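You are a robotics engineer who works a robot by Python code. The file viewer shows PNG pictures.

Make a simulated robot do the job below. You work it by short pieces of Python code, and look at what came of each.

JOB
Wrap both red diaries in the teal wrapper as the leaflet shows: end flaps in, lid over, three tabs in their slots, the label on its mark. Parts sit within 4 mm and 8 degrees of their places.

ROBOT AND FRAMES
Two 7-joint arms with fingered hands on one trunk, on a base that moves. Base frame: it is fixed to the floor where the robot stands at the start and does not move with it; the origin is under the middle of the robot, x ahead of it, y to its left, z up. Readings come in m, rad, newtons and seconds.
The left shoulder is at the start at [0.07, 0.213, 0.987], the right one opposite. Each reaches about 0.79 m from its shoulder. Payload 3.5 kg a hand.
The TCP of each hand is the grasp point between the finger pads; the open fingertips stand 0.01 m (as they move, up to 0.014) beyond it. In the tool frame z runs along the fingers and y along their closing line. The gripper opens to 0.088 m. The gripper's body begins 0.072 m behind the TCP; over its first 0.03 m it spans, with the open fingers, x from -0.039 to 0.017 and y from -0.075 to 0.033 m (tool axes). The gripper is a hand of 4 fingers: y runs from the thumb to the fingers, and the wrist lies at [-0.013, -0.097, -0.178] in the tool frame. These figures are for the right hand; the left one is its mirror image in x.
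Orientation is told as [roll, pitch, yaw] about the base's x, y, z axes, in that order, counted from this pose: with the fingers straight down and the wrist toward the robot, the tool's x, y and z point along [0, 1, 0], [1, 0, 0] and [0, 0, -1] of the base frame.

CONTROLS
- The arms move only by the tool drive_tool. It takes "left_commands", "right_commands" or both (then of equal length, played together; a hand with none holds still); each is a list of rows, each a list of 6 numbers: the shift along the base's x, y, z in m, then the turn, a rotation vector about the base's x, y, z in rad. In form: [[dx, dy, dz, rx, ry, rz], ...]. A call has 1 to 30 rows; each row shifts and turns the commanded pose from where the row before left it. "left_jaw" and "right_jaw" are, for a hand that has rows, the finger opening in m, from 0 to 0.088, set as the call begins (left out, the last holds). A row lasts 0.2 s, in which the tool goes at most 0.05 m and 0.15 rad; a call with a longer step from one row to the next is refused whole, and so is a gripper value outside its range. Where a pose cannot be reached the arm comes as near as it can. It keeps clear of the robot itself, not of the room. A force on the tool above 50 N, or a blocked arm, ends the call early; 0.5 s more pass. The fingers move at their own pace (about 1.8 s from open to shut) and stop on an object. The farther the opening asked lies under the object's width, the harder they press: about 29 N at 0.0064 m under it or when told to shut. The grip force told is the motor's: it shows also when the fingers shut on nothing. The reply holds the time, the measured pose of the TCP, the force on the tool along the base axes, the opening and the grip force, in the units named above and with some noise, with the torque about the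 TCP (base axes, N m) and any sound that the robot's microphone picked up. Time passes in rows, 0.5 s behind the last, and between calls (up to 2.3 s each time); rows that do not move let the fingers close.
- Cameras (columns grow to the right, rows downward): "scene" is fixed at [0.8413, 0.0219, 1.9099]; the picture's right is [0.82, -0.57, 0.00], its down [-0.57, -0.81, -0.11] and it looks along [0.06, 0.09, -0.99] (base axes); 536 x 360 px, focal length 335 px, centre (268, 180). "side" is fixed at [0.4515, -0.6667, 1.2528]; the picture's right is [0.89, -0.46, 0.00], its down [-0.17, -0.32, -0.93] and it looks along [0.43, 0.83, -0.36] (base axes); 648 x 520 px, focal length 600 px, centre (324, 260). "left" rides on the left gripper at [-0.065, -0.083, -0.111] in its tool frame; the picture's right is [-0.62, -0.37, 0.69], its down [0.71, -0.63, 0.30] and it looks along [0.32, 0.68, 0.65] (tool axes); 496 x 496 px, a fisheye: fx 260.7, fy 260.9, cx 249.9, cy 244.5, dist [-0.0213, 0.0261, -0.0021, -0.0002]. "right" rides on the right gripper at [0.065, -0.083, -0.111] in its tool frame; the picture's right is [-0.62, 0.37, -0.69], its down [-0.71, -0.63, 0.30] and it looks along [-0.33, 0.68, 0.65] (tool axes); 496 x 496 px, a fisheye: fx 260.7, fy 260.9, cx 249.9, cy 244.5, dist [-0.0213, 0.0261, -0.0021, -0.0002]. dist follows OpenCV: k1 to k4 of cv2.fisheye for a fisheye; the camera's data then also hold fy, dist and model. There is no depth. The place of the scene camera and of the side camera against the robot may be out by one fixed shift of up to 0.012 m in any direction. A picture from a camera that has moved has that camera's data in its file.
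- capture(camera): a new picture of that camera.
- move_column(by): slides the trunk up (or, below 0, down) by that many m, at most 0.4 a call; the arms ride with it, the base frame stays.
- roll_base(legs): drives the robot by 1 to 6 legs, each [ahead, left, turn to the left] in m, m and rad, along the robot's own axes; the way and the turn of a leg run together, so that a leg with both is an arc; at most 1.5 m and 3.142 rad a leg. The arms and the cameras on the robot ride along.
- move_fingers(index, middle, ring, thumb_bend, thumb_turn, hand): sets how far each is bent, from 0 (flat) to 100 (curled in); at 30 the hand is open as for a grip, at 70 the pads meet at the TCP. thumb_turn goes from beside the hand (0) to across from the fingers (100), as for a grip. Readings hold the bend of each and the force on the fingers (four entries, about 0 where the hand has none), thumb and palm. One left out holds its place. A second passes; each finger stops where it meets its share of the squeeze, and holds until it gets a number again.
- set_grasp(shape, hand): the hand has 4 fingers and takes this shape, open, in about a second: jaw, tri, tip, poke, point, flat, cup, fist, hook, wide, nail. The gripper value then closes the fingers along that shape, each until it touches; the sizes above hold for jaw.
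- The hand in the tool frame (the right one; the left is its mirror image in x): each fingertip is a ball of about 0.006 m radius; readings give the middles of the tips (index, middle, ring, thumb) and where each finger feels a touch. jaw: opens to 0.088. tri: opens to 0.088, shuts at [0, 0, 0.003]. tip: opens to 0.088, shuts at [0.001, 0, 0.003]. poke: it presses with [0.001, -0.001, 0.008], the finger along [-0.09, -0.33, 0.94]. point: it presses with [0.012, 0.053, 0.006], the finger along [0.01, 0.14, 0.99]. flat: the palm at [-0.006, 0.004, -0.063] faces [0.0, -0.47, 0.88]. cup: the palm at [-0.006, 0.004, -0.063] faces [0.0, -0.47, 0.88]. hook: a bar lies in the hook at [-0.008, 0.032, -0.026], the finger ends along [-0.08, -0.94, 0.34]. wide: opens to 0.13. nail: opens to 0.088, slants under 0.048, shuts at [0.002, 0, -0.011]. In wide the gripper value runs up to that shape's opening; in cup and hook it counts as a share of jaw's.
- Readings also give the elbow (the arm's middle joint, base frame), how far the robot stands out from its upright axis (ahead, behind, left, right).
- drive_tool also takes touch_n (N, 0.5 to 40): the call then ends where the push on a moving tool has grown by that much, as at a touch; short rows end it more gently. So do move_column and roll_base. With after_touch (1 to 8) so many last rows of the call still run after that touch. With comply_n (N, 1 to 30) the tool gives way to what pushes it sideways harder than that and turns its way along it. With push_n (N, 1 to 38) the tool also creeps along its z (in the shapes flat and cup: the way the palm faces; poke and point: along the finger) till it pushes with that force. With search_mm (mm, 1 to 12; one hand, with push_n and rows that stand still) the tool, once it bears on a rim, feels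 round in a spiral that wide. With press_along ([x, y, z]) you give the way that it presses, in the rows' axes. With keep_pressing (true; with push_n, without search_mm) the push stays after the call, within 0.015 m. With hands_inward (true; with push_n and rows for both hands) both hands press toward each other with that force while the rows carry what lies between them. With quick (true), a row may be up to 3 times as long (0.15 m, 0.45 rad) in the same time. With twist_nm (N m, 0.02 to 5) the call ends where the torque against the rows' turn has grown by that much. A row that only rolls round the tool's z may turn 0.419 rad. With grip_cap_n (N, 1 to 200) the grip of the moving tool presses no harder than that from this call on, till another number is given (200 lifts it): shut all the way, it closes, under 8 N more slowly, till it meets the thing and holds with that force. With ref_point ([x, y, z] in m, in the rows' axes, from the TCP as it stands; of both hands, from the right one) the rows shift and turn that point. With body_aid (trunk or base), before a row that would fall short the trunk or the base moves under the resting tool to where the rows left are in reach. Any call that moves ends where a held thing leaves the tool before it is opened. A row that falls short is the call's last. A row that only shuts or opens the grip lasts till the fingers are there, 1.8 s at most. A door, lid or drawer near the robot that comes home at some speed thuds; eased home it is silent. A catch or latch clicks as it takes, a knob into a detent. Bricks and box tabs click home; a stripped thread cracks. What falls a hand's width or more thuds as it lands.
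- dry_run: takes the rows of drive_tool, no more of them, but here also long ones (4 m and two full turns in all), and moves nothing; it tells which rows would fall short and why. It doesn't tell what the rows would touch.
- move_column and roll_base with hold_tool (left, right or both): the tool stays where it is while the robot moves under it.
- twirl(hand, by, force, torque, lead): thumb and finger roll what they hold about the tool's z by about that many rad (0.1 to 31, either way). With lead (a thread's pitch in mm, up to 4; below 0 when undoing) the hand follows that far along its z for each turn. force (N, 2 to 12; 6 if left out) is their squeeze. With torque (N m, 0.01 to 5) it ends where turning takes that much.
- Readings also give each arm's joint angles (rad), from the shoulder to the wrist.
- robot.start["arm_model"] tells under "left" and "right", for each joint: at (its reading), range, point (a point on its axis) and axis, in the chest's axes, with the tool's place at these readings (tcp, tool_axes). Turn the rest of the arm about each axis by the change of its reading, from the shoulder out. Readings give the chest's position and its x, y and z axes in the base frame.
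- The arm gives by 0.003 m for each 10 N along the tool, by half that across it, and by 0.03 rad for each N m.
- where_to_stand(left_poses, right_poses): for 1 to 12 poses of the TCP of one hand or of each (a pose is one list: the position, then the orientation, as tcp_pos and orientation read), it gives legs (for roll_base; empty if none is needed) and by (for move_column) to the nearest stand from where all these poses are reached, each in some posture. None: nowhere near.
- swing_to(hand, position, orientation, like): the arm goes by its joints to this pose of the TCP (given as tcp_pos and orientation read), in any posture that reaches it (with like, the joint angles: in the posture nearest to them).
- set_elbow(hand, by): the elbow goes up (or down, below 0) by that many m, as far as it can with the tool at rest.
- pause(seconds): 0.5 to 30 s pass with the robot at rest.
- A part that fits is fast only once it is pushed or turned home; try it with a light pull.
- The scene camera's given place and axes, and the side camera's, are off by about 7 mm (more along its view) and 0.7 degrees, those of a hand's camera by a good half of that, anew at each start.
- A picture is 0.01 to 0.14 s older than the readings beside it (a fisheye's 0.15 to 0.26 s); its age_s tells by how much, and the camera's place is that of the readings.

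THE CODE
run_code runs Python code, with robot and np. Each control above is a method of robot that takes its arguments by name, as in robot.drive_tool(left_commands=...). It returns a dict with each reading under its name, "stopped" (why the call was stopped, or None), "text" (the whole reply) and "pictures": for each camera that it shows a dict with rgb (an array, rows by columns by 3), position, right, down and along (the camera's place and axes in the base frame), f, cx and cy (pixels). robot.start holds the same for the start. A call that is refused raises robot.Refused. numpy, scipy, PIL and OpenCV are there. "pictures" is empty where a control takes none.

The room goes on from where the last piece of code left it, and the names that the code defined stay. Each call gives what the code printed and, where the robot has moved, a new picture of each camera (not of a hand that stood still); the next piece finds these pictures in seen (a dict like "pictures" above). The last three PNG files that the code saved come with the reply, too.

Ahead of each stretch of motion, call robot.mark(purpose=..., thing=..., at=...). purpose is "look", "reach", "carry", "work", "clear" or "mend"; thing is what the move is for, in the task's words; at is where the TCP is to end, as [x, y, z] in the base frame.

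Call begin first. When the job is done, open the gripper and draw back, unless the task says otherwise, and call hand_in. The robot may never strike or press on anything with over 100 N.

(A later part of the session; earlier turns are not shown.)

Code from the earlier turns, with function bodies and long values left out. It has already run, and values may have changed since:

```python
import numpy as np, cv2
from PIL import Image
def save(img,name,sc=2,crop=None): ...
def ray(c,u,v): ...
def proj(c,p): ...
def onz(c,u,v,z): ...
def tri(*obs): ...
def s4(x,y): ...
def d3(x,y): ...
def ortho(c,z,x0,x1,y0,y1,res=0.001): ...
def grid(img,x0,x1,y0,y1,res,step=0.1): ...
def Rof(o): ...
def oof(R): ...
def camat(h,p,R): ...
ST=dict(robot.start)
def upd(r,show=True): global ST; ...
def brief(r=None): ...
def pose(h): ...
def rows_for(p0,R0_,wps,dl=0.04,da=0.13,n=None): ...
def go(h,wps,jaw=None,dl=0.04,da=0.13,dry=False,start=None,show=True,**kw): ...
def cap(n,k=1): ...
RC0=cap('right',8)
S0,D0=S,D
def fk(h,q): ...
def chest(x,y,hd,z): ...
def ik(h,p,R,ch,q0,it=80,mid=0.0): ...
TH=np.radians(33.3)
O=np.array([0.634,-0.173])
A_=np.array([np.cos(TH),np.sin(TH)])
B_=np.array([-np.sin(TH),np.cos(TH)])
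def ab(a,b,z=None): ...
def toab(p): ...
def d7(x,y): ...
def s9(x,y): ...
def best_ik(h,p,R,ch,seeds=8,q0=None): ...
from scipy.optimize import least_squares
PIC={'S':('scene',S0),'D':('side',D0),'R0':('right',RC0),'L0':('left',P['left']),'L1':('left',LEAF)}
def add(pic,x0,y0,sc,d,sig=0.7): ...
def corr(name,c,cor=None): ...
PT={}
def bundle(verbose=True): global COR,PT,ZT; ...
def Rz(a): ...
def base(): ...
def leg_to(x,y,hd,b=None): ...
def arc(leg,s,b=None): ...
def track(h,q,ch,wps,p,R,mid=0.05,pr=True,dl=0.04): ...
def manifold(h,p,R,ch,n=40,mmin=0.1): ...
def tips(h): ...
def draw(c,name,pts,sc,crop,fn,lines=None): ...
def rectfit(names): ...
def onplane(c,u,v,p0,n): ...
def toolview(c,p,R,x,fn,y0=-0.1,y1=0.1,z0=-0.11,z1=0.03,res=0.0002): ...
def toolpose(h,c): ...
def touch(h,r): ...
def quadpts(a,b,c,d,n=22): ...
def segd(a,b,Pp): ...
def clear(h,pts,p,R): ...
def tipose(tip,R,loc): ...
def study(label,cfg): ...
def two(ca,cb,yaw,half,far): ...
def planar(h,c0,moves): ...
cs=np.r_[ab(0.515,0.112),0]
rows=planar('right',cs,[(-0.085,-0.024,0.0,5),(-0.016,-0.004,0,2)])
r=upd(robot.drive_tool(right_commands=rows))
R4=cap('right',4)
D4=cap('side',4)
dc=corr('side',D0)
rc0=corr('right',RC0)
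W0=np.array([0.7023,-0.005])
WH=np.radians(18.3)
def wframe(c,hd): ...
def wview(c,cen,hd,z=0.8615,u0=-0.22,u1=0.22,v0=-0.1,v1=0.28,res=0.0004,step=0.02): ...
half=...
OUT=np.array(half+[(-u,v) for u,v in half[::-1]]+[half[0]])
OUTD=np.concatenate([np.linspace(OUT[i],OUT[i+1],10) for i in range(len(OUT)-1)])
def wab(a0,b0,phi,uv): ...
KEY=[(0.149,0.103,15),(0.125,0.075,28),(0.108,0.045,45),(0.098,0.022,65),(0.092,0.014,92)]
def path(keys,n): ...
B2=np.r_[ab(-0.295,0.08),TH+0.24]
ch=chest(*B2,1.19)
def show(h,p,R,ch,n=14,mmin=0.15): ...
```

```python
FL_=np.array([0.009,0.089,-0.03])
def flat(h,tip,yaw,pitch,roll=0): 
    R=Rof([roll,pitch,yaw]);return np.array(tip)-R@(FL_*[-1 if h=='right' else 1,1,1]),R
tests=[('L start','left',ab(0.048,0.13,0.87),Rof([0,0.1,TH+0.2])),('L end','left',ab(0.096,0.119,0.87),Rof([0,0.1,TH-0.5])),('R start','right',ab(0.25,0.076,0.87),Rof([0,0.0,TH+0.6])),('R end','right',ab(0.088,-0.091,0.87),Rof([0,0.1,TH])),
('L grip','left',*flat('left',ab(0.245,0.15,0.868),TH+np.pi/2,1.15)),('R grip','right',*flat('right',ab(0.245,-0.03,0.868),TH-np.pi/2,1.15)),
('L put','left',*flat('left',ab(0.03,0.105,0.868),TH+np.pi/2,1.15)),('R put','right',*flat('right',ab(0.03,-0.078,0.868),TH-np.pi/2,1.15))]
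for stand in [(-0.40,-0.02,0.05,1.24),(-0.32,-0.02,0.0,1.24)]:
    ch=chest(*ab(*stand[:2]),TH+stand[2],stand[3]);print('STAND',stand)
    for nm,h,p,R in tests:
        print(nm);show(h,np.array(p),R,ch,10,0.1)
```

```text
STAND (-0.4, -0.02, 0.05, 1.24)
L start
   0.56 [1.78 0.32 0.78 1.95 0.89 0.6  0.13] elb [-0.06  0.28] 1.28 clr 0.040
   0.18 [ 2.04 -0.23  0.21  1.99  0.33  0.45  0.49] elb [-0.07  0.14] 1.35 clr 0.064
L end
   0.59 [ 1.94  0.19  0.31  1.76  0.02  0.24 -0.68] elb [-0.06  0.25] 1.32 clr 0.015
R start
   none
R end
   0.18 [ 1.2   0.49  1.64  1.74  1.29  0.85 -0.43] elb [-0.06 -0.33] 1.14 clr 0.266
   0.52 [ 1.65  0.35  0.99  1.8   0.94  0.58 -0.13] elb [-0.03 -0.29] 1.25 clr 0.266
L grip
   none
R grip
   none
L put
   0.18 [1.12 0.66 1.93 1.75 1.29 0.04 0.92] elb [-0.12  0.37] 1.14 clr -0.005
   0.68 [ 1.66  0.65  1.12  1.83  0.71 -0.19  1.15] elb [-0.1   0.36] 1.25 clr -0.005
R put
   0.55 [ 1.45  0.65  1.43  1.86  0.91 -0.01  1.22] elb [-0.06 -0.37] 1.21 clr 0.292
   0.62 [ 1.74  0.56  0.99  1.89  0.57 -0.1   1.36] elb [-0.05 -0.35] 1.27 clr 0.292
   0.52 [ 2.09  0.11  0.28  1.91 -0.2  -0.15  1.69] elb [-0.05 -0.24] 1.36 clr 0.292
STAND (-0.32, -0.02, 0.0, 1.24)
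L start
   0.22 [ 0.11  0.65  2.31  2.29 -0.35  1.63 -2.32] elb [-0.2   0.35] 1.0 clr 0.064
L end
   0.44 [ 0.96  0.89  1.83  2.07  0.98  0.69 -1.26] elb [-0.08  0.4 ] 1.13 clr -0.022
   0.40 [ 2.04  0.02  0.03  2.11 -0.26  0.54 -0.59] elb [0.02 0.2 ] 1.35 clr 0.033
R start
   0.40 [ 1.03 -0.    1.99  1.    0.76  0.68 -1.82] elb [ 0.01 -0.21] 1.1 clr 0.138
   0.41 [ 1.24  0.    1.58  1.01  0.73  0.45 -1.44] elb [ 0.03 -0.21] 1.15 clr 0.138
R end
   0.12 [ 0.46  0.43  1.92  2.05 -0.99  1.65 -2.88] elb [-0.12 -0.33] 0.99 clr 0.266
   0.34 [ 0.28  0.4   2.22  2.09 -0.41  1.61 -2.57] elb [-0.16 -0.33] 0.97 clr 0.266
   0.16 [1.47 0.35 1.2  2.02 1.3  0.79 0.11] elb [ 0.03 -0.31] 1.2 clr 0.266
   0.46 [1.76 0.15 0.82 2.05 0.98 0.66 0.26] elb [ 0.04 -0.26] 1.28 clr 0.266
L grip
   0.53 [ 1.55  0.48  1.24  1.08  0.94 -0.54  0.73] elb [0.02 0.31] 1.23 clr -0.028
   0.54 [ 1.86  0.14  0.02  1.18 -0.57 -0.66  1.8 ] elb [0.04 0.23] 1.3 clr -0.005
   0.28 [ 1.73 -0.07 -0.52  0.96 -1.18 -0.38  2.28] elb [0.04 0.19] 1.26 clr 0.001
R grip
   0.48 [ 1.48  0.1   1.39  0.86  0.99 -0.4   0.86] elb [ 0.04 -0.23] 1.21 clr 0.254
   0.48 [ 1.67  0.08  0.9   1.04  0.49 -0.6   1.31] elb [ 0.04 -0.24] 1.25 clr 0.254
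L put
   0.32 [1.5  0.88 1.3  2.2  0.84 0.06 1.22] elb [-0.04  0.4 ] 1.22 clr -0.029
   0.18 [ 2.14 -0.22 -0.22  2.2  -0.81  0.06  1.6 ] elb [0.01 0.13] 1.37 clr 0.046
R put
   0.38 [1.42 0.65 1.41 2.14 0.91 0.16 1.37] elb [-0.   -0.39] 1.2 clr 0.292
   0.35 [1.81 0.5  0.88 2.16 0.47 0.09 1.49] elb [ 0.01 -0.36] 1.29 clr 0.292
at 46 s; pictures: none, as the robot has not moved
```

```python
tests=[('L start','left',ab(0.048,0.13,0.87),Rof([0,0.2,TH+0.1])),('L end','left',ab(0.096,0.119,0.87),Rof([0,0.2,TH-0.4])),('R start','right',ab(0.25,0.076,0.87),Rof([0,0.3,TH+0.7])),('R end','right',ab(0.088,-0.091,0.87),Rof([0,0.4,TH+0.2])),('R stack','right',[0.914,0.1455,0.864],Rof([0,0.1,0.459]))]
for stand in [(-0.33,0.02,0.5,1.24),(-0.35,0.05,0.6,1.22)]:
    ch=chest(*ab(*stand[:2]),TH+stand[2],stand[3]);print('STAND',stand)
    for nm,h,p,R in tests:
        print(nm);show(h,np.array(p),R,ch,14,0.08)
```

```text
STAND (-0.33, 0.02, 0.5, 1.24)
L start
   0.25 [ 0.33 -0.03  2.18  1.79 -0.2   1.62 -2.75] elb [-0.26  0.26] 0.97 clr 0.063
   0.23 [ 0.29 -0.07  2.34  1.78  0.33  1.63 -2.39] elb [-0.26  0.25] 0.97 clr 0.063
   0.30 [ 1.57 -0.1   1.14  1.7   1.05  0.49 -0.21] elb [-0.09  0.33] 1.23 clr 0.020
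   0.09 [ 0.51 -0.1   1.87  1.63 -1.38  1.69  2.69] elb [-0.21  0.26] 0.99 clr 0.063
L end
   0.20 [ 0.94 -0.03  2.01  1.36  1.27  0.81 -1.54] elb [-0.14  0.33] 1.08 clr 0.020
   0.39 [ 1.36 -0.01  1.41  1.44  0.97  0.4  -1.15] elb [-0.1   0.35] 1.17 clr -0.011
   0.09 [ 1.85 -0.31  0.69  1.53  0.36  0.07 -0.57] elb [-0.08  0.27] 1.3 clr 0.015
R start
   0.23 [ 1.07  0.69  2.03  1.34  1.24  0.5  -1.36] elb [ 0.11 -0.18] 1.13 clr 0.117
   0.41 [ 1.33  0.72  1.57  1.39  1.06  0.29 -1.19] elb [ 0.12 -0.17] 1.18 clr 0.117
   0.77 [ 1.71  0.61  0.88  1.47  0.7   0.05 -0.88] elb [ 0.13 -0.15] 1.26 clr 0.117
   0.81 [ 1.89  0.41  0.43  1.51  0.36 -0.06 -0.62] elb [ 0.12 -0.1 ] 1.3 clr 0.117
   0.49 [ 1.95  0.09 -0.05  1.53 -0.11 -0.09 -0.27] elb [ 0.09 -0.02] 1.32 clr 0.117
R end
   0.20 [ 1.09  1.29  1.67  2.26  1.27  0.56 -0.39] elb [ 0.05 -0.33] 1.19 clr 0.272
   0.24 [ 1.49  1.28  1.19  2.27  1.13  0.54 -0.36] elb [ 0.06 -0.32] 1.22 clr 0.272
   0.22 [ 2.17  0.73  0.08  2.3   0.42  0.45 -0.21] elb [ 0.1  -0.21] 1.34 clr 0.272
   0.22 [ 2.09  0.18 -0.32  2.3  -0.21  0.44 -0.06] elb [ 0.09 -0.06] 1.36 clr 0.272
R stack
   0.13 [ 1.22  0.13  2.39  0.16  0.45  0.82 -1.79] elb [ 0.09 -0.02] 1.16 clr 0.047
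   0.19 [ 1.35 -0.    0.07  0.23  0.45 -0.61  0.23] elb [0.08 0.  ] 1.15 clr 0.047
   0.37 [ 1.46 -0.03 -0.25  0.48  0.13 -0.57  0.64] elb [0.09 0.01] 1.18 clr 0.047
   0.29 [ 1.38 -0.04 -0.82  0.32 -0.41 -0.57  1.3 ] elb [ 0.09 -0.01] 1.17 clr 0.047
STAND (-0.35, 0.05, 0.6, 1.22)
L start
   0.16 [ 0.39 -0.25  2.27  1.59  0.47  1.63 -2.26] elb [-0.26  0.26] 0.97 clr 0.063
L end
   0.15 [ 1.21 -0.25  1.69  1.13  1.13  0.52 -1.41] elb [-0.14  0.33] 1.13 clr 0.013
R start
   0.09 [ 0.88  0.85  2.39  1.42  1.38  0.55 -1.43] elb [ 0.09 -0.16] 1.1 clr 0.117
   0.27 [ 1.15  0.95  1.91  1.48  1.19  0.35 -1.29] elb [ 0.1  -0.17] 1.15 clr 0.117
   0.68 [ 1.74  0.89  0.94  1.56  0.79  0.07 -1.  ] elb [ 0.12 -0.15] 1.24 clr 0.117
   0.90 [ 2.04  0.56  0.22  1.62  0.25 -0.08 -0.64] elb [ 0.11 -0.08] 1.31 clr 0.117
   0.51 [ 2.    0.11 -0.36  1.61 -0.38 -0.06 -0.21] elb [0.08 0.03] 1.32 clr 0.117
R end
   0.21 [ 1.53  1.59  1.23  2.3   1.15  0.46 -0.55] elb [ 0.01 -0.32] 1.21 clr 0.272
   0.21 [ 0.42  1.6   2.31  2.3   1.12  0.46 -0.54] elb [ 0.01 -0.32] 1.22 clr 0.272
   0.19 [ 2.07  0.2  -0.69  2.32 -0.57  0.4  -0.23] elb [ 0.09 -0.  ] 1.34 clr 0.270
   0.21 [ 1.68 -0.13 -1.08  2.3  -1.16  0.46 -0.13] elb [0.06 0.09] 1.24 clr 0.143
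R stack
   0.26 [ 1.37  0.34  1.48  0.29  0.92  0.25 -0.91] elb [0.1  0.01] 1.16 clr 0.047
   0.54 [ 1.54  0.32  0.61  0.57  0.72 -0.21 -0.22] elb [0.1  0.01] 1.19 clr 0.047
   0.65 [ 1.62  0.24  0.2   0.71  0.46 -0.34  0.15] elb [0.1  0.02] 1.21 clr 0.047
   0.49 [ 1.64  0.09 -0.34  0.79 -0.   -0.41  0.68] elb [0.09 0.05] 1.21 clr 0.047
   0.39 [ 1.54 -0.01 -0.84  0.72 -0.43 -0.35  1.17] elb [0.08 0.06] 1.19 clr 0.047
at 46 s; pictures: none, as the robot has not moved
```

```python
robot.mark(purpose='clear',thing='red diaries',at=[0.916,0.147,0.974])
upd(robot.move_column(by=0.11))
robot.mark(purpose='reach',thing='teal wrapper',at=[*ab(0.048,0.13),0.87])
B2=np.r_[ab(-0.335,0.02),TH+0.5];leg=leg_to(*B2);print(leg,[toab(arc(leg,s)).round(3) for s in (0.25,0.5,0.75)])
upd(robot.roll_base(legs=[leg],hold_tool='right'));print(toab(base()),base()[2]-TH,ST['right_joint angles'],ST['chest position'])
Rw=Rof([0,0,WH+np.pi/2])
go('right',[(ab(0.2,0.1,0.95),Rof([0,0.05,1.2])),(ab(0.05,0.125,0.90),Rw)],dry=True)
D5=cap('side',6);R5=cap('right',4)
draw(D5,'side',None,7,(270,190,440,320),'b.png')
```

```text
t 47.9 stopped: None
  L [-0.1841  0.2242  1.3488] [ 0.003 -0.266  1.006] F [0.3, 0.1, 0.4] w 0.0875 g 0.1 ff [0.1, 0.1, 0.0, 0.0, 0.1, 0.0]
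  R [0.9142 0.1461 0.9734] [-0.003  0.093  0.454] F [-0.5, 0.6, 0.5] w 0.1219 g 0.0 ff [0.0, 0.1, 0.1, 0.0, 0.0, 0.0]
[-0.13603287586050927, -0.0806770447301405, -0.5208053590858885] [array([-0.296,  0.131]), array([-0.304,  0.092]), array([-0.317,  0.055])]
t 52.7 stopped: None
  L [0.1322 0.2593 1.3508] [ 0.002 -0.267  0.483] F [-0.1, -0.1, 0.0] w 0.0875 g 0.1 ff [0.0, 0.0, 0.0, 0.0, 0.0, 0.0]
  R [0.9144 0.1446 0.9726] [-0.007  0.091  0.454] F [1.2, 0.3, -0.4] w 0.1219 g 0.0 ff [0.0, 0.0, 0.0, 0.1, 0.0, 0.0]
[-0.3319  0.0155] 0.4968053590858884 [1.862, -0.073, -0.223, 0.883, 0.127, -0.543, 0.595] [0.3454, -0.3372, 1.2351]
12 every row is in reach
right fingertips at the last pose, as now bent (base frame): [[0.582, 0.023, 0.912], [0.596, 0.029, 0.911], [0.609, 0.033, 0.914], [0.634, -0.103, 0.908]]
at 53 s; pictures: scene, right, left, side, b.png
```

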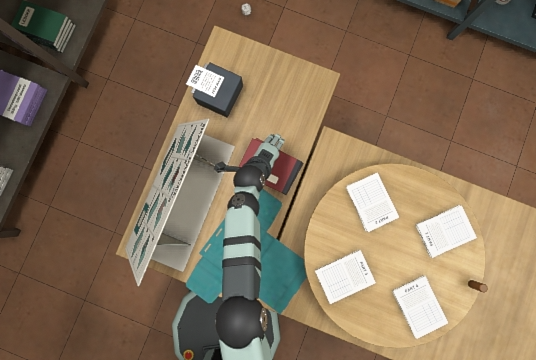

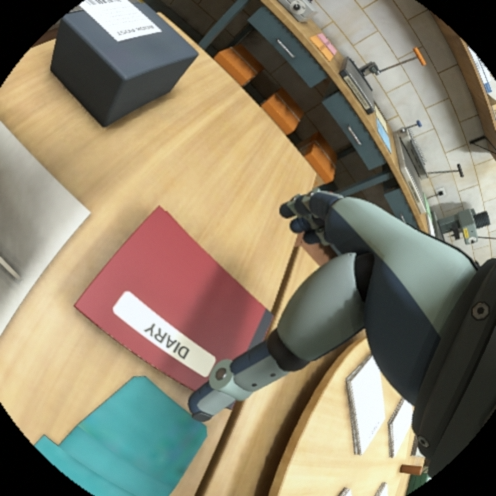

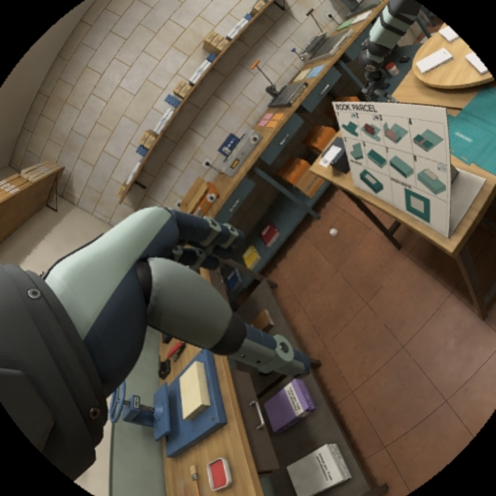

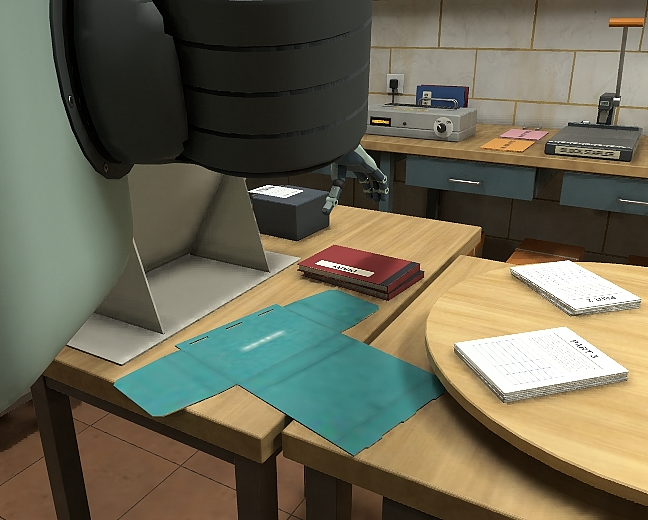

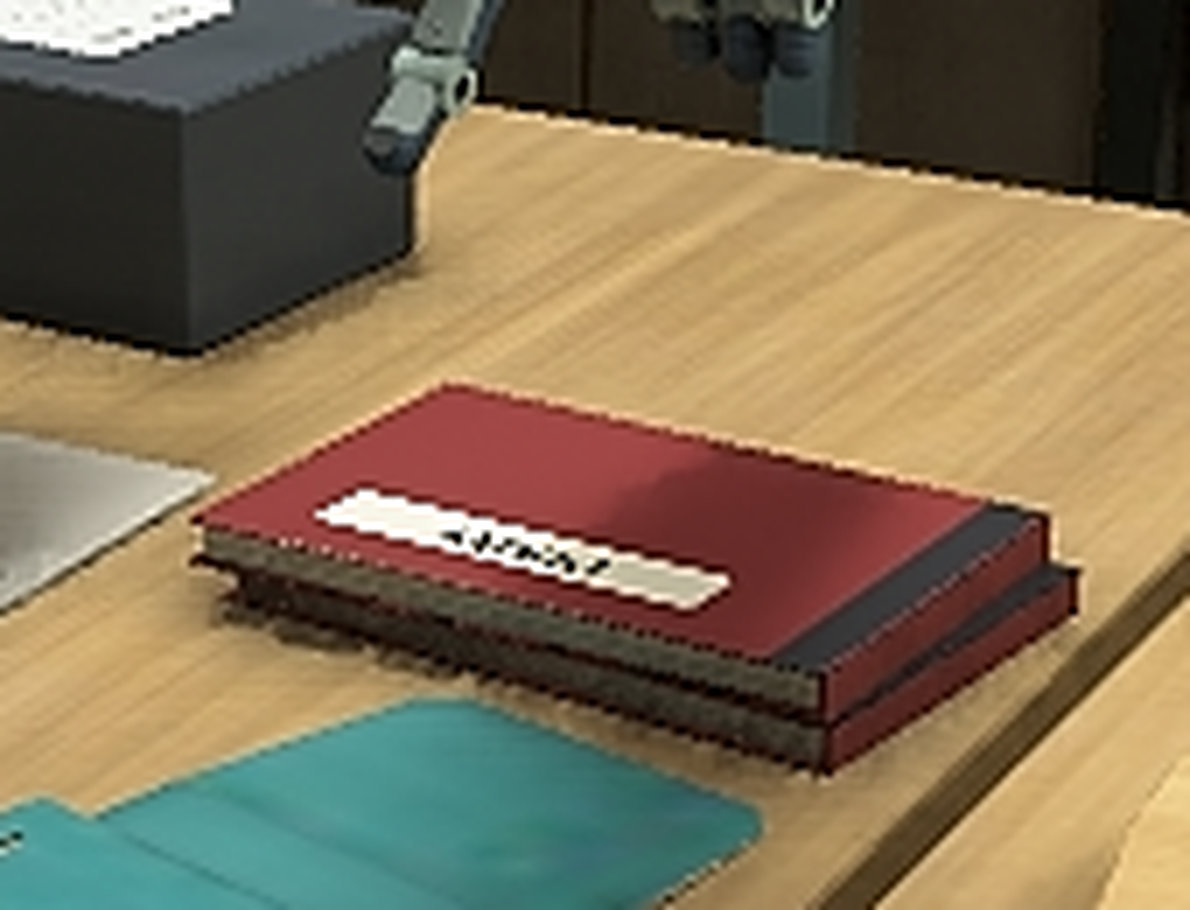

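```python
o,eu,ev=wframe(W0,WH)
Rw=Rof([0,-0.02,WH+np.pi/2]);g=o-0.105*eu;g[2]=0.878
r=go('right',[(ab(0.2,0.1,0.95),Rof([0,0.05,1.2])),(g+[0.01,0,0.02],Rw),(g,Rw,1)],jaw=0.092,grip_cap_n=200)
print(ST['right_joint angles'],toab(ST['right_elbow']),ST['right_elbow'],tips('right'))
R6=cap('right',4);PIC['R6']=('right',R6)
draw(R6,'right',[PT[n] for n in PT if n[:2] in('w_','st','ri','t_','t2')]+list(tips('right')),2.6,(0,0,496,496),'a.png')
```

```text
t 56.4 stopped: None
  L [0.1326 0.2598 1.3507] [ 0.002 -0.267  0.483] F [-0.2, 0.5, -0.2] w 0.0875 g 0.1 ff [0.1, 0.0, 0.0, 0.1, 0.0, 0.1]
  R [ 0.604  -0.0386  0.8783] [ 0.002 -0.018  1.891] F [0.6, -0.3, 0.1] w 0.0909 g 0.1 ff [0.0, 0.0, 0.0, 0.1, 0.1, 0.1]
   ["right joints allow a turn about the tool's z of: [0.349, -2.094]"]
[2.023, -0.119, -0.068, 2.194, -0.66, 0.616, -0.972] [0.0548 0.0267] [0.6652, -0.1206, 1.3384] [[ 0.5839  0.0066  0.8776]
 [ 0.5962  0.0139  0.8772]
 [ 0.6091  0.0187  0.8805]
 [ 0.621  -0.0873  0.8775]]
at 56 s; pictures: scene, right, side, a.png
```

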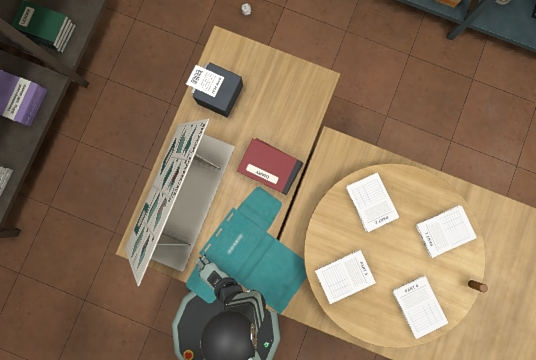

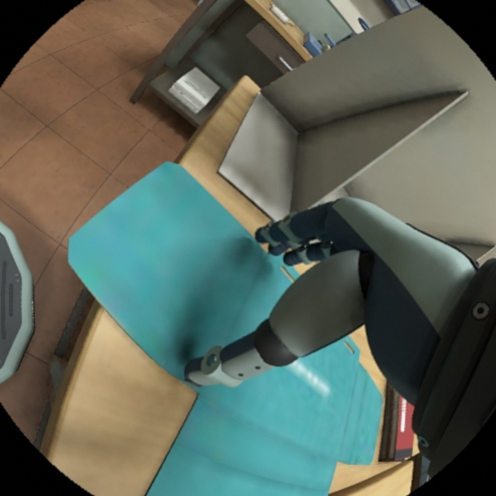

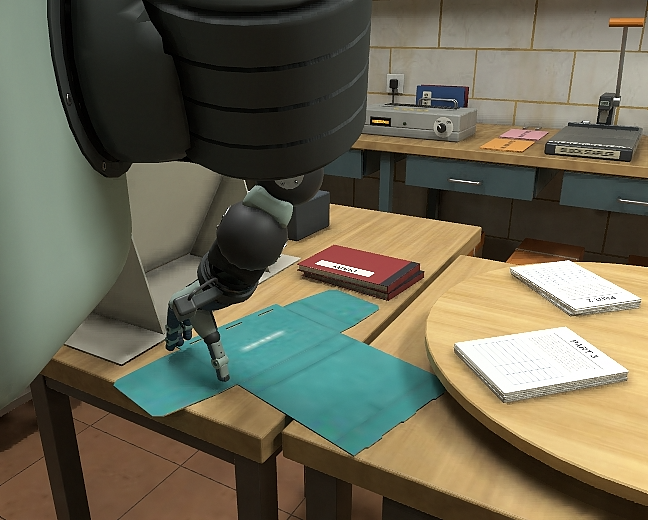

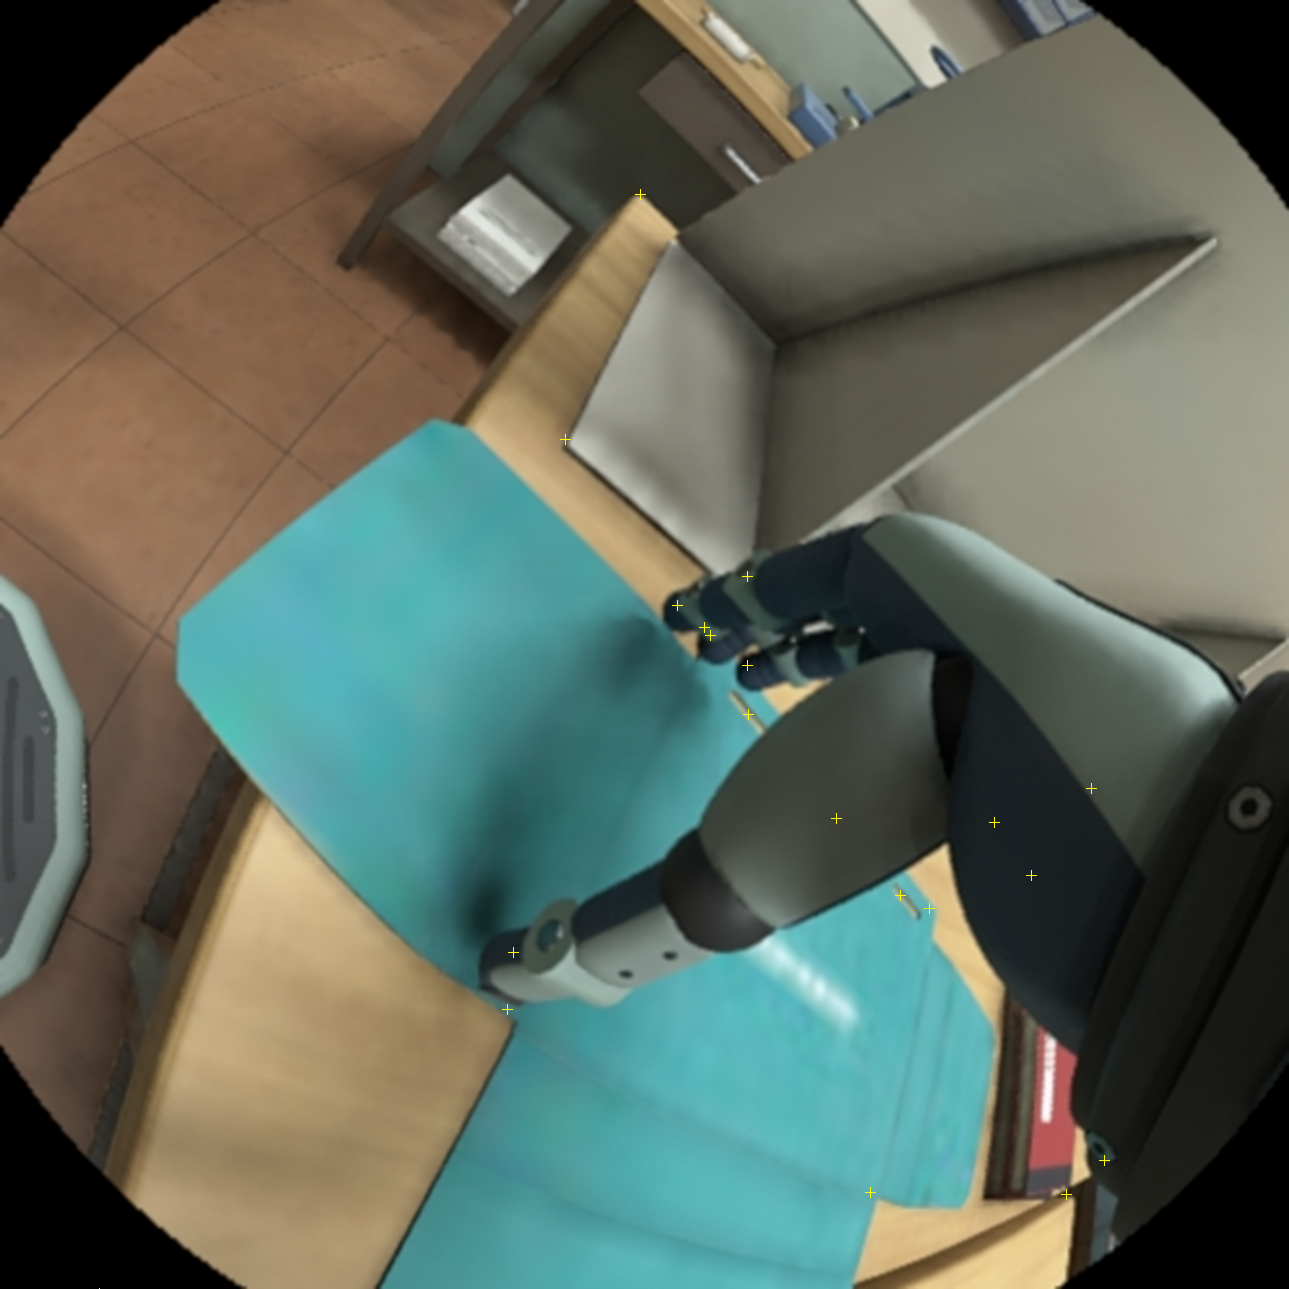

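```python
add('R6',0,0,2.6,{'w_innerR':(514,1021),'w_innerL':(876,1201),'standA':(567,446),'t_NL':(641,196),'w_s1':(906,902),'w_s3':(748,714),'w_slotL':(937,911)})
r=upd(robot.drive_tool(right_commands=[[0,0,-0.004,0,0,0]]*4,touch_n=3));touch('right',r);print(tips('right'))
robot.mark(purpose='work',thing='turn the teal wrapper square to the diaries, lid toward the table edge',at=[*ab(0.094,0.118),0.866])
cw=np.r_[ab(0.048,0.130),0];p,_=pose('right');print(toab(p))
rows=[[0]*6]*2+planar('right',p*[1,1,0],[(-0.002,-0.009,-0.436,6)])
r=upd(robot.drive_tool(right_commands=rows,push_n=8));touch('right',r)
D6=cap('side',4);S6=cap('scene',4)
def outl(a0,b0,phi,z=0.8615):
    q=wab(a0,b0,phi,OUT);return np.array([ab(x,y,z) for x,y in q])
ph=np.radians(40);a0,b0=0.046+0.105*np.cos(ph),0.121-0.105*np.sin(ph)
draw(D6,'side',None,2.6,(60,220,520,520),'a.png',[outl(a0,b0,ph)])
draw(S6,'scene',None,6,(160,160,350,340),'b.png',[outl(a0,b0,ph)])
```

```text
t 57.8 stopped: stopped in row 4 (right hand): the force on the tool changed by as much as was asked; the commanded pose now lies on the row's line, as far along as the tool got
  L [0.1339 0.2595 1.3501] [ 0.002 -0.267  0.483] F [0.7, 0.7, 0.9] w 0.0875 g 0.0 ff [0.0, 0.0, 0.0, 0.1, 0.0, 0.0]
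  R [ 0.6042 -0.0372  0.8692] [ 0.003 -0.018  1.891] F [0.1, 0.3, 0.2] w 0.0903 g 0.0 ff [0.0, 0.1, 0.0, 0.0, 0.1, 0.0]
   ["right joints allow a turn about the tool's z of: [0.349, -2.094]", "stopped in row 4 (right hand): the force on the tool changed by as much as was asked; the commanded pose now lies on the row's line, as far along as the tool got"]
touch None tips [[0.0051, 0.0469, 0.003], [-0.0091, 0.0523, 0.002], [-0.0229, 0.0528, -0.0013], [-0.0008, -0.0516, -0.0001]] mean F None
[[ 0.5846  0.0058  0.8671]
 [ 0.5964  0.0153  0.8681]
 [ 0.6093  0.0201  0.8714]
 [ 0.6212 -0.0859  0.8684]]
[0.0497 0.1299]
t 60.0 stopped: None
  L [0.1328 0.2605 1.3511] [ 0.002 -0.267  0.483] F [0.2, -0.6, -0.4] w 0.0875 g 0.1 ff [0.0, 0.1, 0.1, 0.1, 0.1, 0.0]
  R [ 0.6077 -0.0448  0.8697] [-0.001 -0.031  1.463] F [-1.5, 1.8, 9.0] w 0.0884 g 0.0 ff [0.1, 5.4, 0.1, 0.0, 3.0, 0.0]
   ["right joints allow a turn about the tool's z of: [0.0, 0.0]"]
touch [None, [-0.0083, 0.0553, 0.008], None, [0.0022, -0.052, 0.0053]] tips [[0.0042, 0.0489, 0.002], [-0.0107, 0.053, 0.0027], [-0.0229, 0.0528, -0.0013], [0.0027, -0.0531, 0.0004]] mean F None
at 60 s; pictures: scene, right, side, a.png, b.png
```

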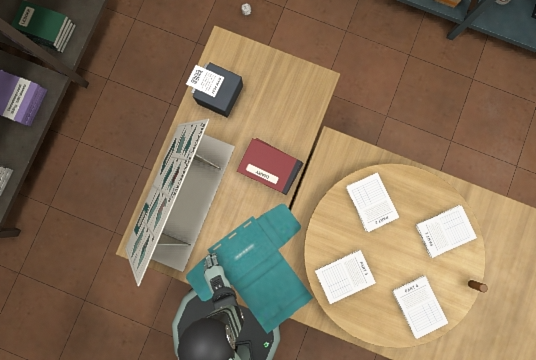

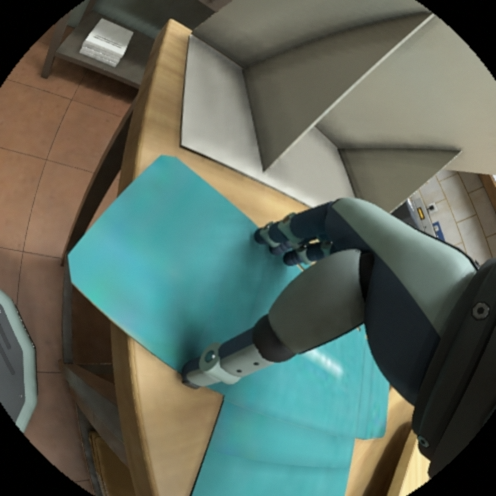

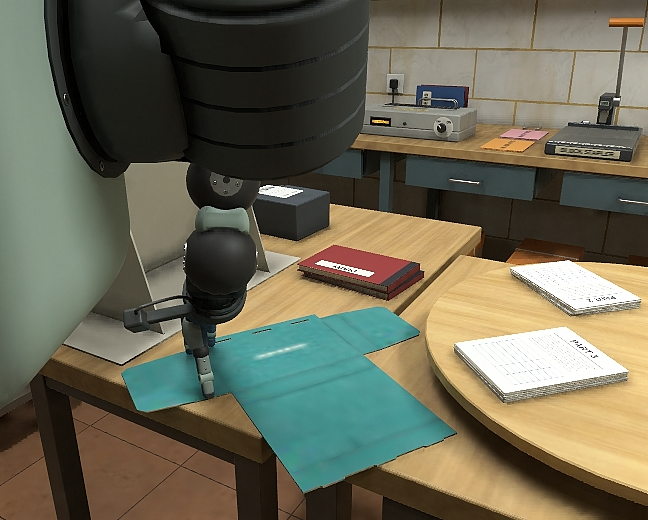

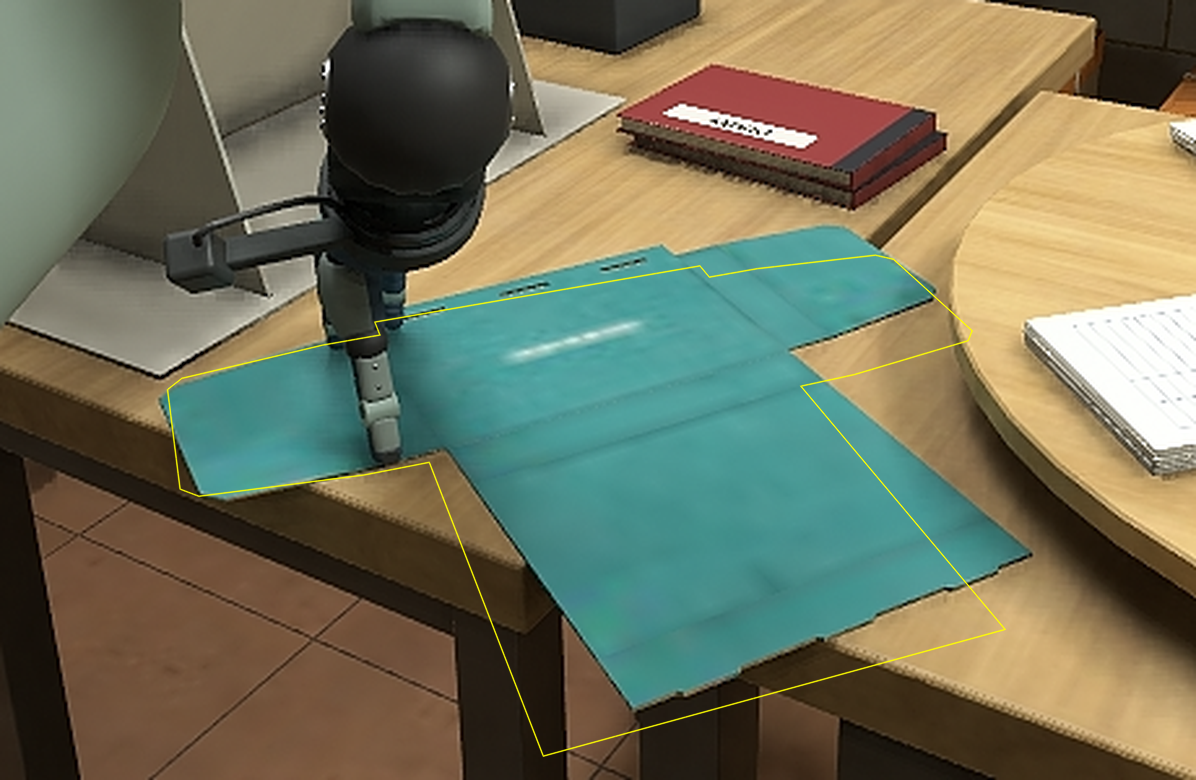

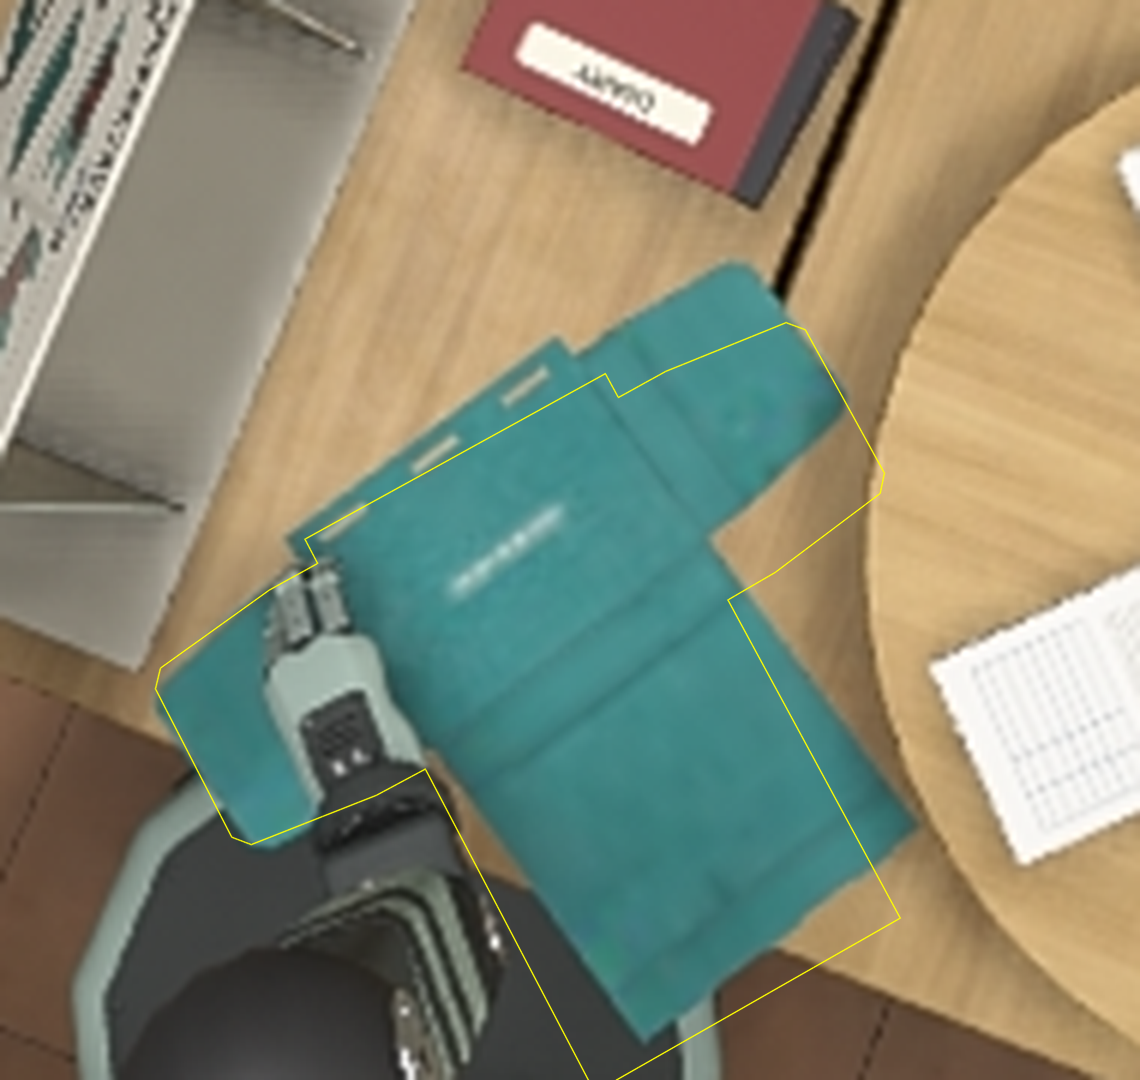

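```python
ZKNOWN=0.861;bundle(False)
print(ST['right_joint angles'],toab(ST['right_elbow']),ST['right_elbow'])
from scipy.ndimage import map_coordinates,gaussian_filter
def tealness(rgb):
    f=rgb.astype(float)+1;return (f[...,1]-f[...,0])/(f[...,1]+f[...,0])
def samp(poly,step=0.004):
    pts=[];nr=[]
    for i in range(len(poly)-1):
        d=poly[i+1]-poly[i];L=np.linalg.norm(d)
        if L<0.008: continue
        for s in np.arange(0.003,L-0.002,step): pts.append(poly[i]+d*s/L);nr.append(np.array([d[1],-d[0]])/L)
    return np.array(pts),np.array(nr)
def fit_wrap(cams,x0,poly=None,z=0.8625,ws=(0.02,0.008,0.004),ret=False):
    pts,nr=samp(OUT if poly is None else poly);x=np.array(x0,float)
    W=lambda x,uv:np.c_[O+wab(*x,uv)@np.array([A_,B_]),np.full(len(uv),z)]
    for w in ws:
        T=[];Pn=[];Nn=[]
        for name,c in cams:
            c=corr(name,c);te=gaussian_filter(tealness(c['rgb']),0.5);ss=np.linspace(-w,w,41)
            for p_,n_ in zip(pts,nr):
                uv=proj(c,W(x,p_+ss[:,None]*n_))
                if uv.min()<2 or uv[:,0].max()>te.shape[1]-2 or uv[:,1].max()>te.shape[0]-2: continue
                v=map_coordinates(te,[uv[:,1],uv[:,0]],order=1)
                if v[:3].mean()<0.24 or v[-3:].mean()>-0.03: continue
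                m=(v[:3].mean()+v[-3:].mean())/2;k=np.argmax(v<m);s=ss[k-1]+(ss[k]-ss[k-1])*(v[k-1]-m)/(v[k-1]-v[k])
                T.append(wab(*x,p_+s*n_)[0]);Pn.append(p_);Nn.append(n_)
        T,Pn,Nn=np.array(T),np.array(Pn),np.array(Nn)
        def f(y):
            n=wab(0,0,y[2],Nn);return ((T-wab(*y[:3],Pn))*n).sum(1)-y[3]
        s=least_squares(f,np.r_[x,0],loss='soft_l1',f_scale=0.0007,x_scale=[1,1,8,1]);x=s.x[:3]
    print('wrapper a,b',x[:2],'phi %.1f'%np.degrees(x[2]),'n',len(T),'grow %.4f'%s.x[3],'rms %.4f'%np.sqrt(np.mean(s.fun**2)))
    return x
fit_wrap([('side',D0)],[0.149,0.103,0.262]);fit_wrap([('scene',S0)],[0.149,0.103,0.262])
WX=fit_wrap([('side',D6)],[0.135,0.068,0.57]);fit_wrap([('scene',S6)],WX)
print(wab(*WX,[-0.105,0]),toab(ST['right_tcp_pos']))
p,_=pose('right')
rows=planar('right',p*[1,1,0],[(0.002,-0.004,-0.45,6),(0.02,0.0,-0.42,6),(0.022,0,-0.33,5)])
print(robot.dry_run(right_commands=rows)['text'])
```

```text
cost 43.47968986263834 n 372 zt 0.860826141873624 sh [ 0.0001 -0.0022 -0.0012]
scene [ 0.0023  0.0032 -0.0011 -0.0138  0.0048  0.0042]
side [ 0.0008  0.0025  0.002  -0.0013 -0.0038 -0.003 ]
left [ 0.003   0.0007 -0.0024 -0.0006  0.0032  0.0026]
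right [-0.0008  0.0015  0.0042  0.0062 -0.0011  0.0046]
[2.021, -0.232, 0.124, 2.267, -0.11, 0.932, -0.19] [0.0331 0.0573] [0.6302, -0.1069, 1.3324]
wrapper a,b [0.1489 0.1023] phi 14.6 n 263 grow -0.0001 rms 0.0006
wrapper a,b [0.148  0.1034] phi 14.5 n 20 grow -0.0004 rms 0.0002
wrapper a,b [0.1383 0.0668] phi 31.9 n 263 grow -0.0001 rms 0.0006
wrapper a,b [0.1371 0.0675] phi 31.8 n 14 grow -0.0005 rms 0.0002
[[0.0492 0.1222]] [0.0484 0.1216]
every row is in reach
right fingertips at the last pose, as now bent (base frame): [[0.692, -0.01, 0.864], [0.7, -0.023, 0.864], [0.703, -0.036, 0.867], [0.594, -0.038, 0.864]]
at 60 s; pictures: scene, side
```

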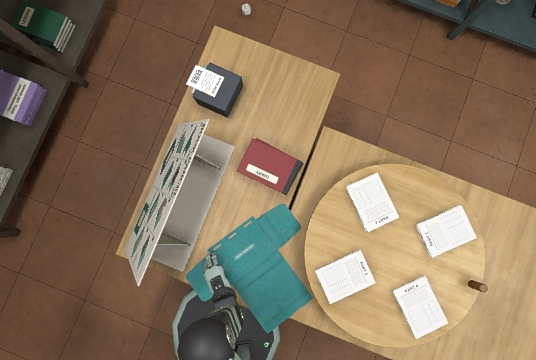

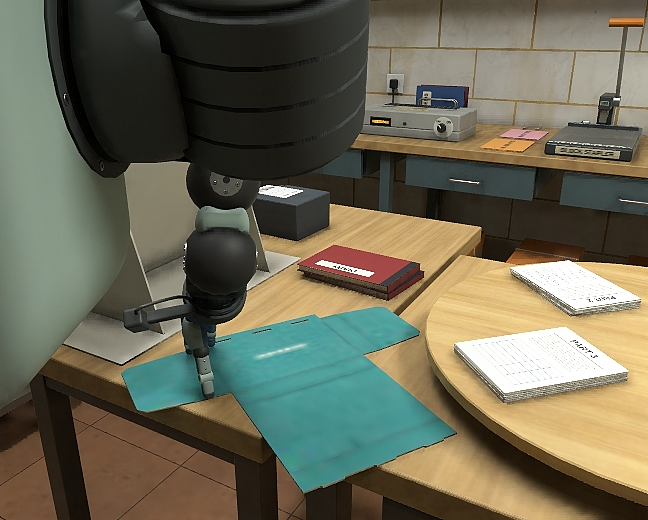

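```python
p,_=pose('right')
rows=planar('right',p*[1,1,0],[(0.002,-0.005,-0.30,4),(0.012,-0.001,-0.33,4)])
r=upd(robot.drive_tool(right_commands=rows,push_n=8));touch('right',r);print(ST['right_joint angles'],toab(ST['right_elbow']))
D6=cap('side',3)
WX=fit_wrap([('side',D6)],[0.108,0.025,1.1],ws=(0.03,0.02,0.008,0.004));print(wab(*WX,[-0.105,0]),toab(ST['right_tcp_pos']))
draw(D6,'side',None,2.6,(60,220,520,520),'a.png',[outl(*WX)])
```

```text
t 62.0 stopped: None
  L [0.1327 0.2607 1.3508] [ 0.002 -0.267  0.483] F [-0.6, -0.5, 0.1] w 0.0875 g 0.0 ff [0.1, 0.0, 0.0, 0.1, 0.0, 0.0]
  R [ 0.622  -0.0435  0.8693] [ 0.002 -0.033  0.833] F [-2.5, 0.7, 6.7] w 0.0904 g 0.1 ff [0.1, 5.6, 0.0, 0.0, 1.8, 0.1]
   ["right joints allow a turn about the tool's z of: [0.0, -0.349]"]
touch [None, [-0.0079, 0.0533, 0.0088], None, [0.0005, -0.0525, 0.0055]] tips [[0.0042, 0.0489, 0.002], [-0.01, 0.0503, 0.0032], [-0.0229, 0.0528, -0.0013], [0.0001, -0.0516, 0.0]] mean F None
[1.969, -0.398, 0.438, 2.194, 0.881, 0.635, 1.114] [-0.007   0.0977]
wrapper a,b [0.1122 0.0436] phi 47.2 n 8 grow 0.0006 rms 0.0008
[[0.0408 0.1206]] [0.0611 0.1148]
at 62 s; pictures: scene, right, side, a.png
```

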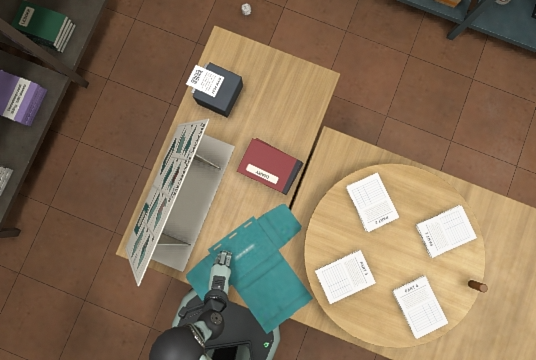

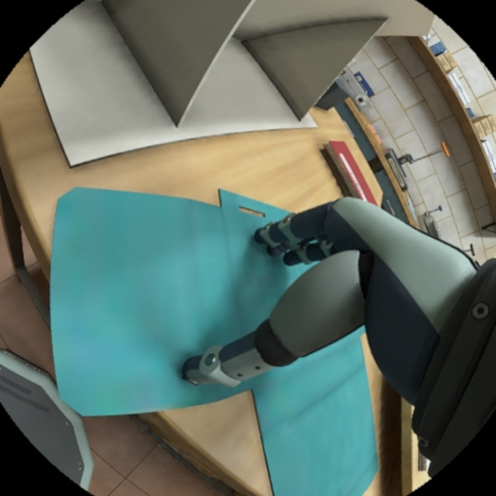

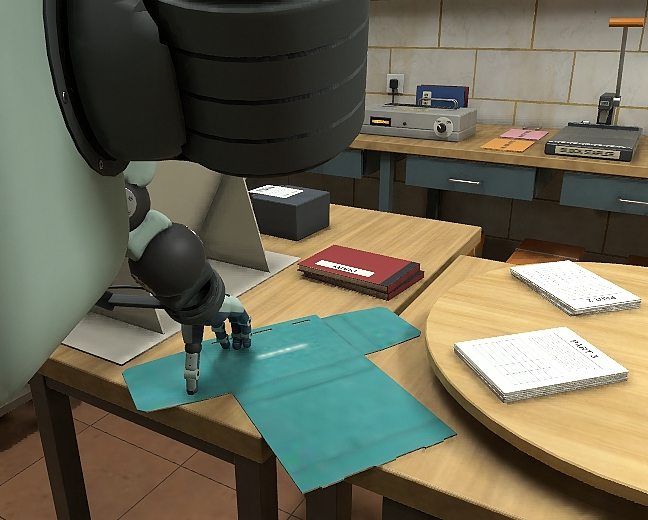

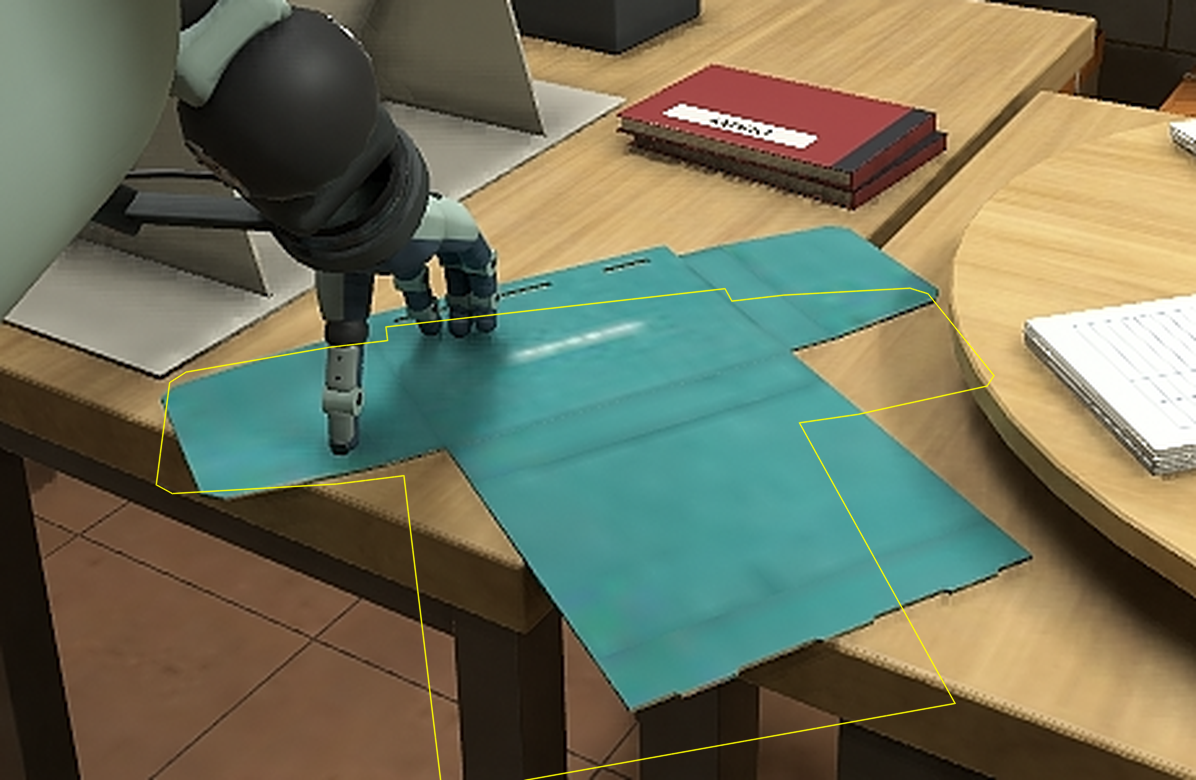

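```python
WX=fit_wrap([('side',D6)],[0.138,0.067,0.557],ws=(0.008,0.004));print(fit_wrap([('right',cap('right',3))],WX,ws=(0.008,0.004)))
def wpt(x,u,v,z): return ab(*wab(*x,[u,v])[0],z)
robot.mark(purpose='mend',thing='teal wrapper, new hold to turn it',at=[*wpt(WX,-0.103,-0.009,0.866)])
Rw=Rof([0,-0.02,TH-WX[2]+np.pi/2]);g=wpt(WX,-0.1035,-0.009,0.874);p,R=pose('right')
r=go('right',[(p+[0,0,0.009],R,1),(g+[0,0,0.003],Rw,6),(g,Rw,1)],jaw=0.102);touch('right',r)
def tow(x,p):
    d=toab(p)-x[:2];c,s=np.cos(x[2]),np.sin(x[2]);return np.array([d[0]*c-d[1]*s,-d[0]*s-d[1]*c])
print([np.r_[tow(WX,t),t[2]] for t in tips('right')])
R7=cap('right',3);D7=cap('side',3)
draw(R7,'right',tips('right'),6,(180,160,380,330),'a.png',[outl(*WX,0.8625)])
draw(D7,'side',tips('right'),7,(130,290,290,420),'b.png',[outl(*WX,0.8625)])
```

```text
wrapper a,b [0.1385 0.066 ] phi 32.3 n 257 grow -0.0001 rms 0.0006
wrapper a,b [0.1342 0.068 ] phi 32.8 n 105 grow -0.0012 rms 0.0006
[0.1342 0.068  0.5717]
t 64.2 stopped: None
  L [0.133  0.2609 1.3508] [ 0.002 -0.267  0.483] F [0.2, 0.2, 0.2] w 0.0875 g 0.0 ff [0.0, 0.0, 0.0, 0.0, 0.0, 0.0]
  R [ 0.6108 -0.0362  0.8714] [ 0.    -0.008  1.577] F [0.8, 0.3, -0.8] w 0.0989 g 0.0 ff [0.0, 0.0, 0.0, 0.1, 0.0, 0.0]
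   ["right joints allow a turn about the tool's z of: [0.0, -2.618]"]
touch None tips [[0.0052, 0.0555, 0.0003], [-0.0093, 0.0569, -0.0012], [-0.0232, 0.0572, -0.0046], [0.0002, -0.0574, -0.0026]] mean F None
[array([-0.1072, -0.0629,  0.8715]), array([-0.0927, -0.0642,  0.8731]), array([-0.0788, -0.0643,  0.8765]), array([-0.1035,  0.05  ,  0.8735])]
at 64 s; pictures: scene, right, side, a.png, b.png
```

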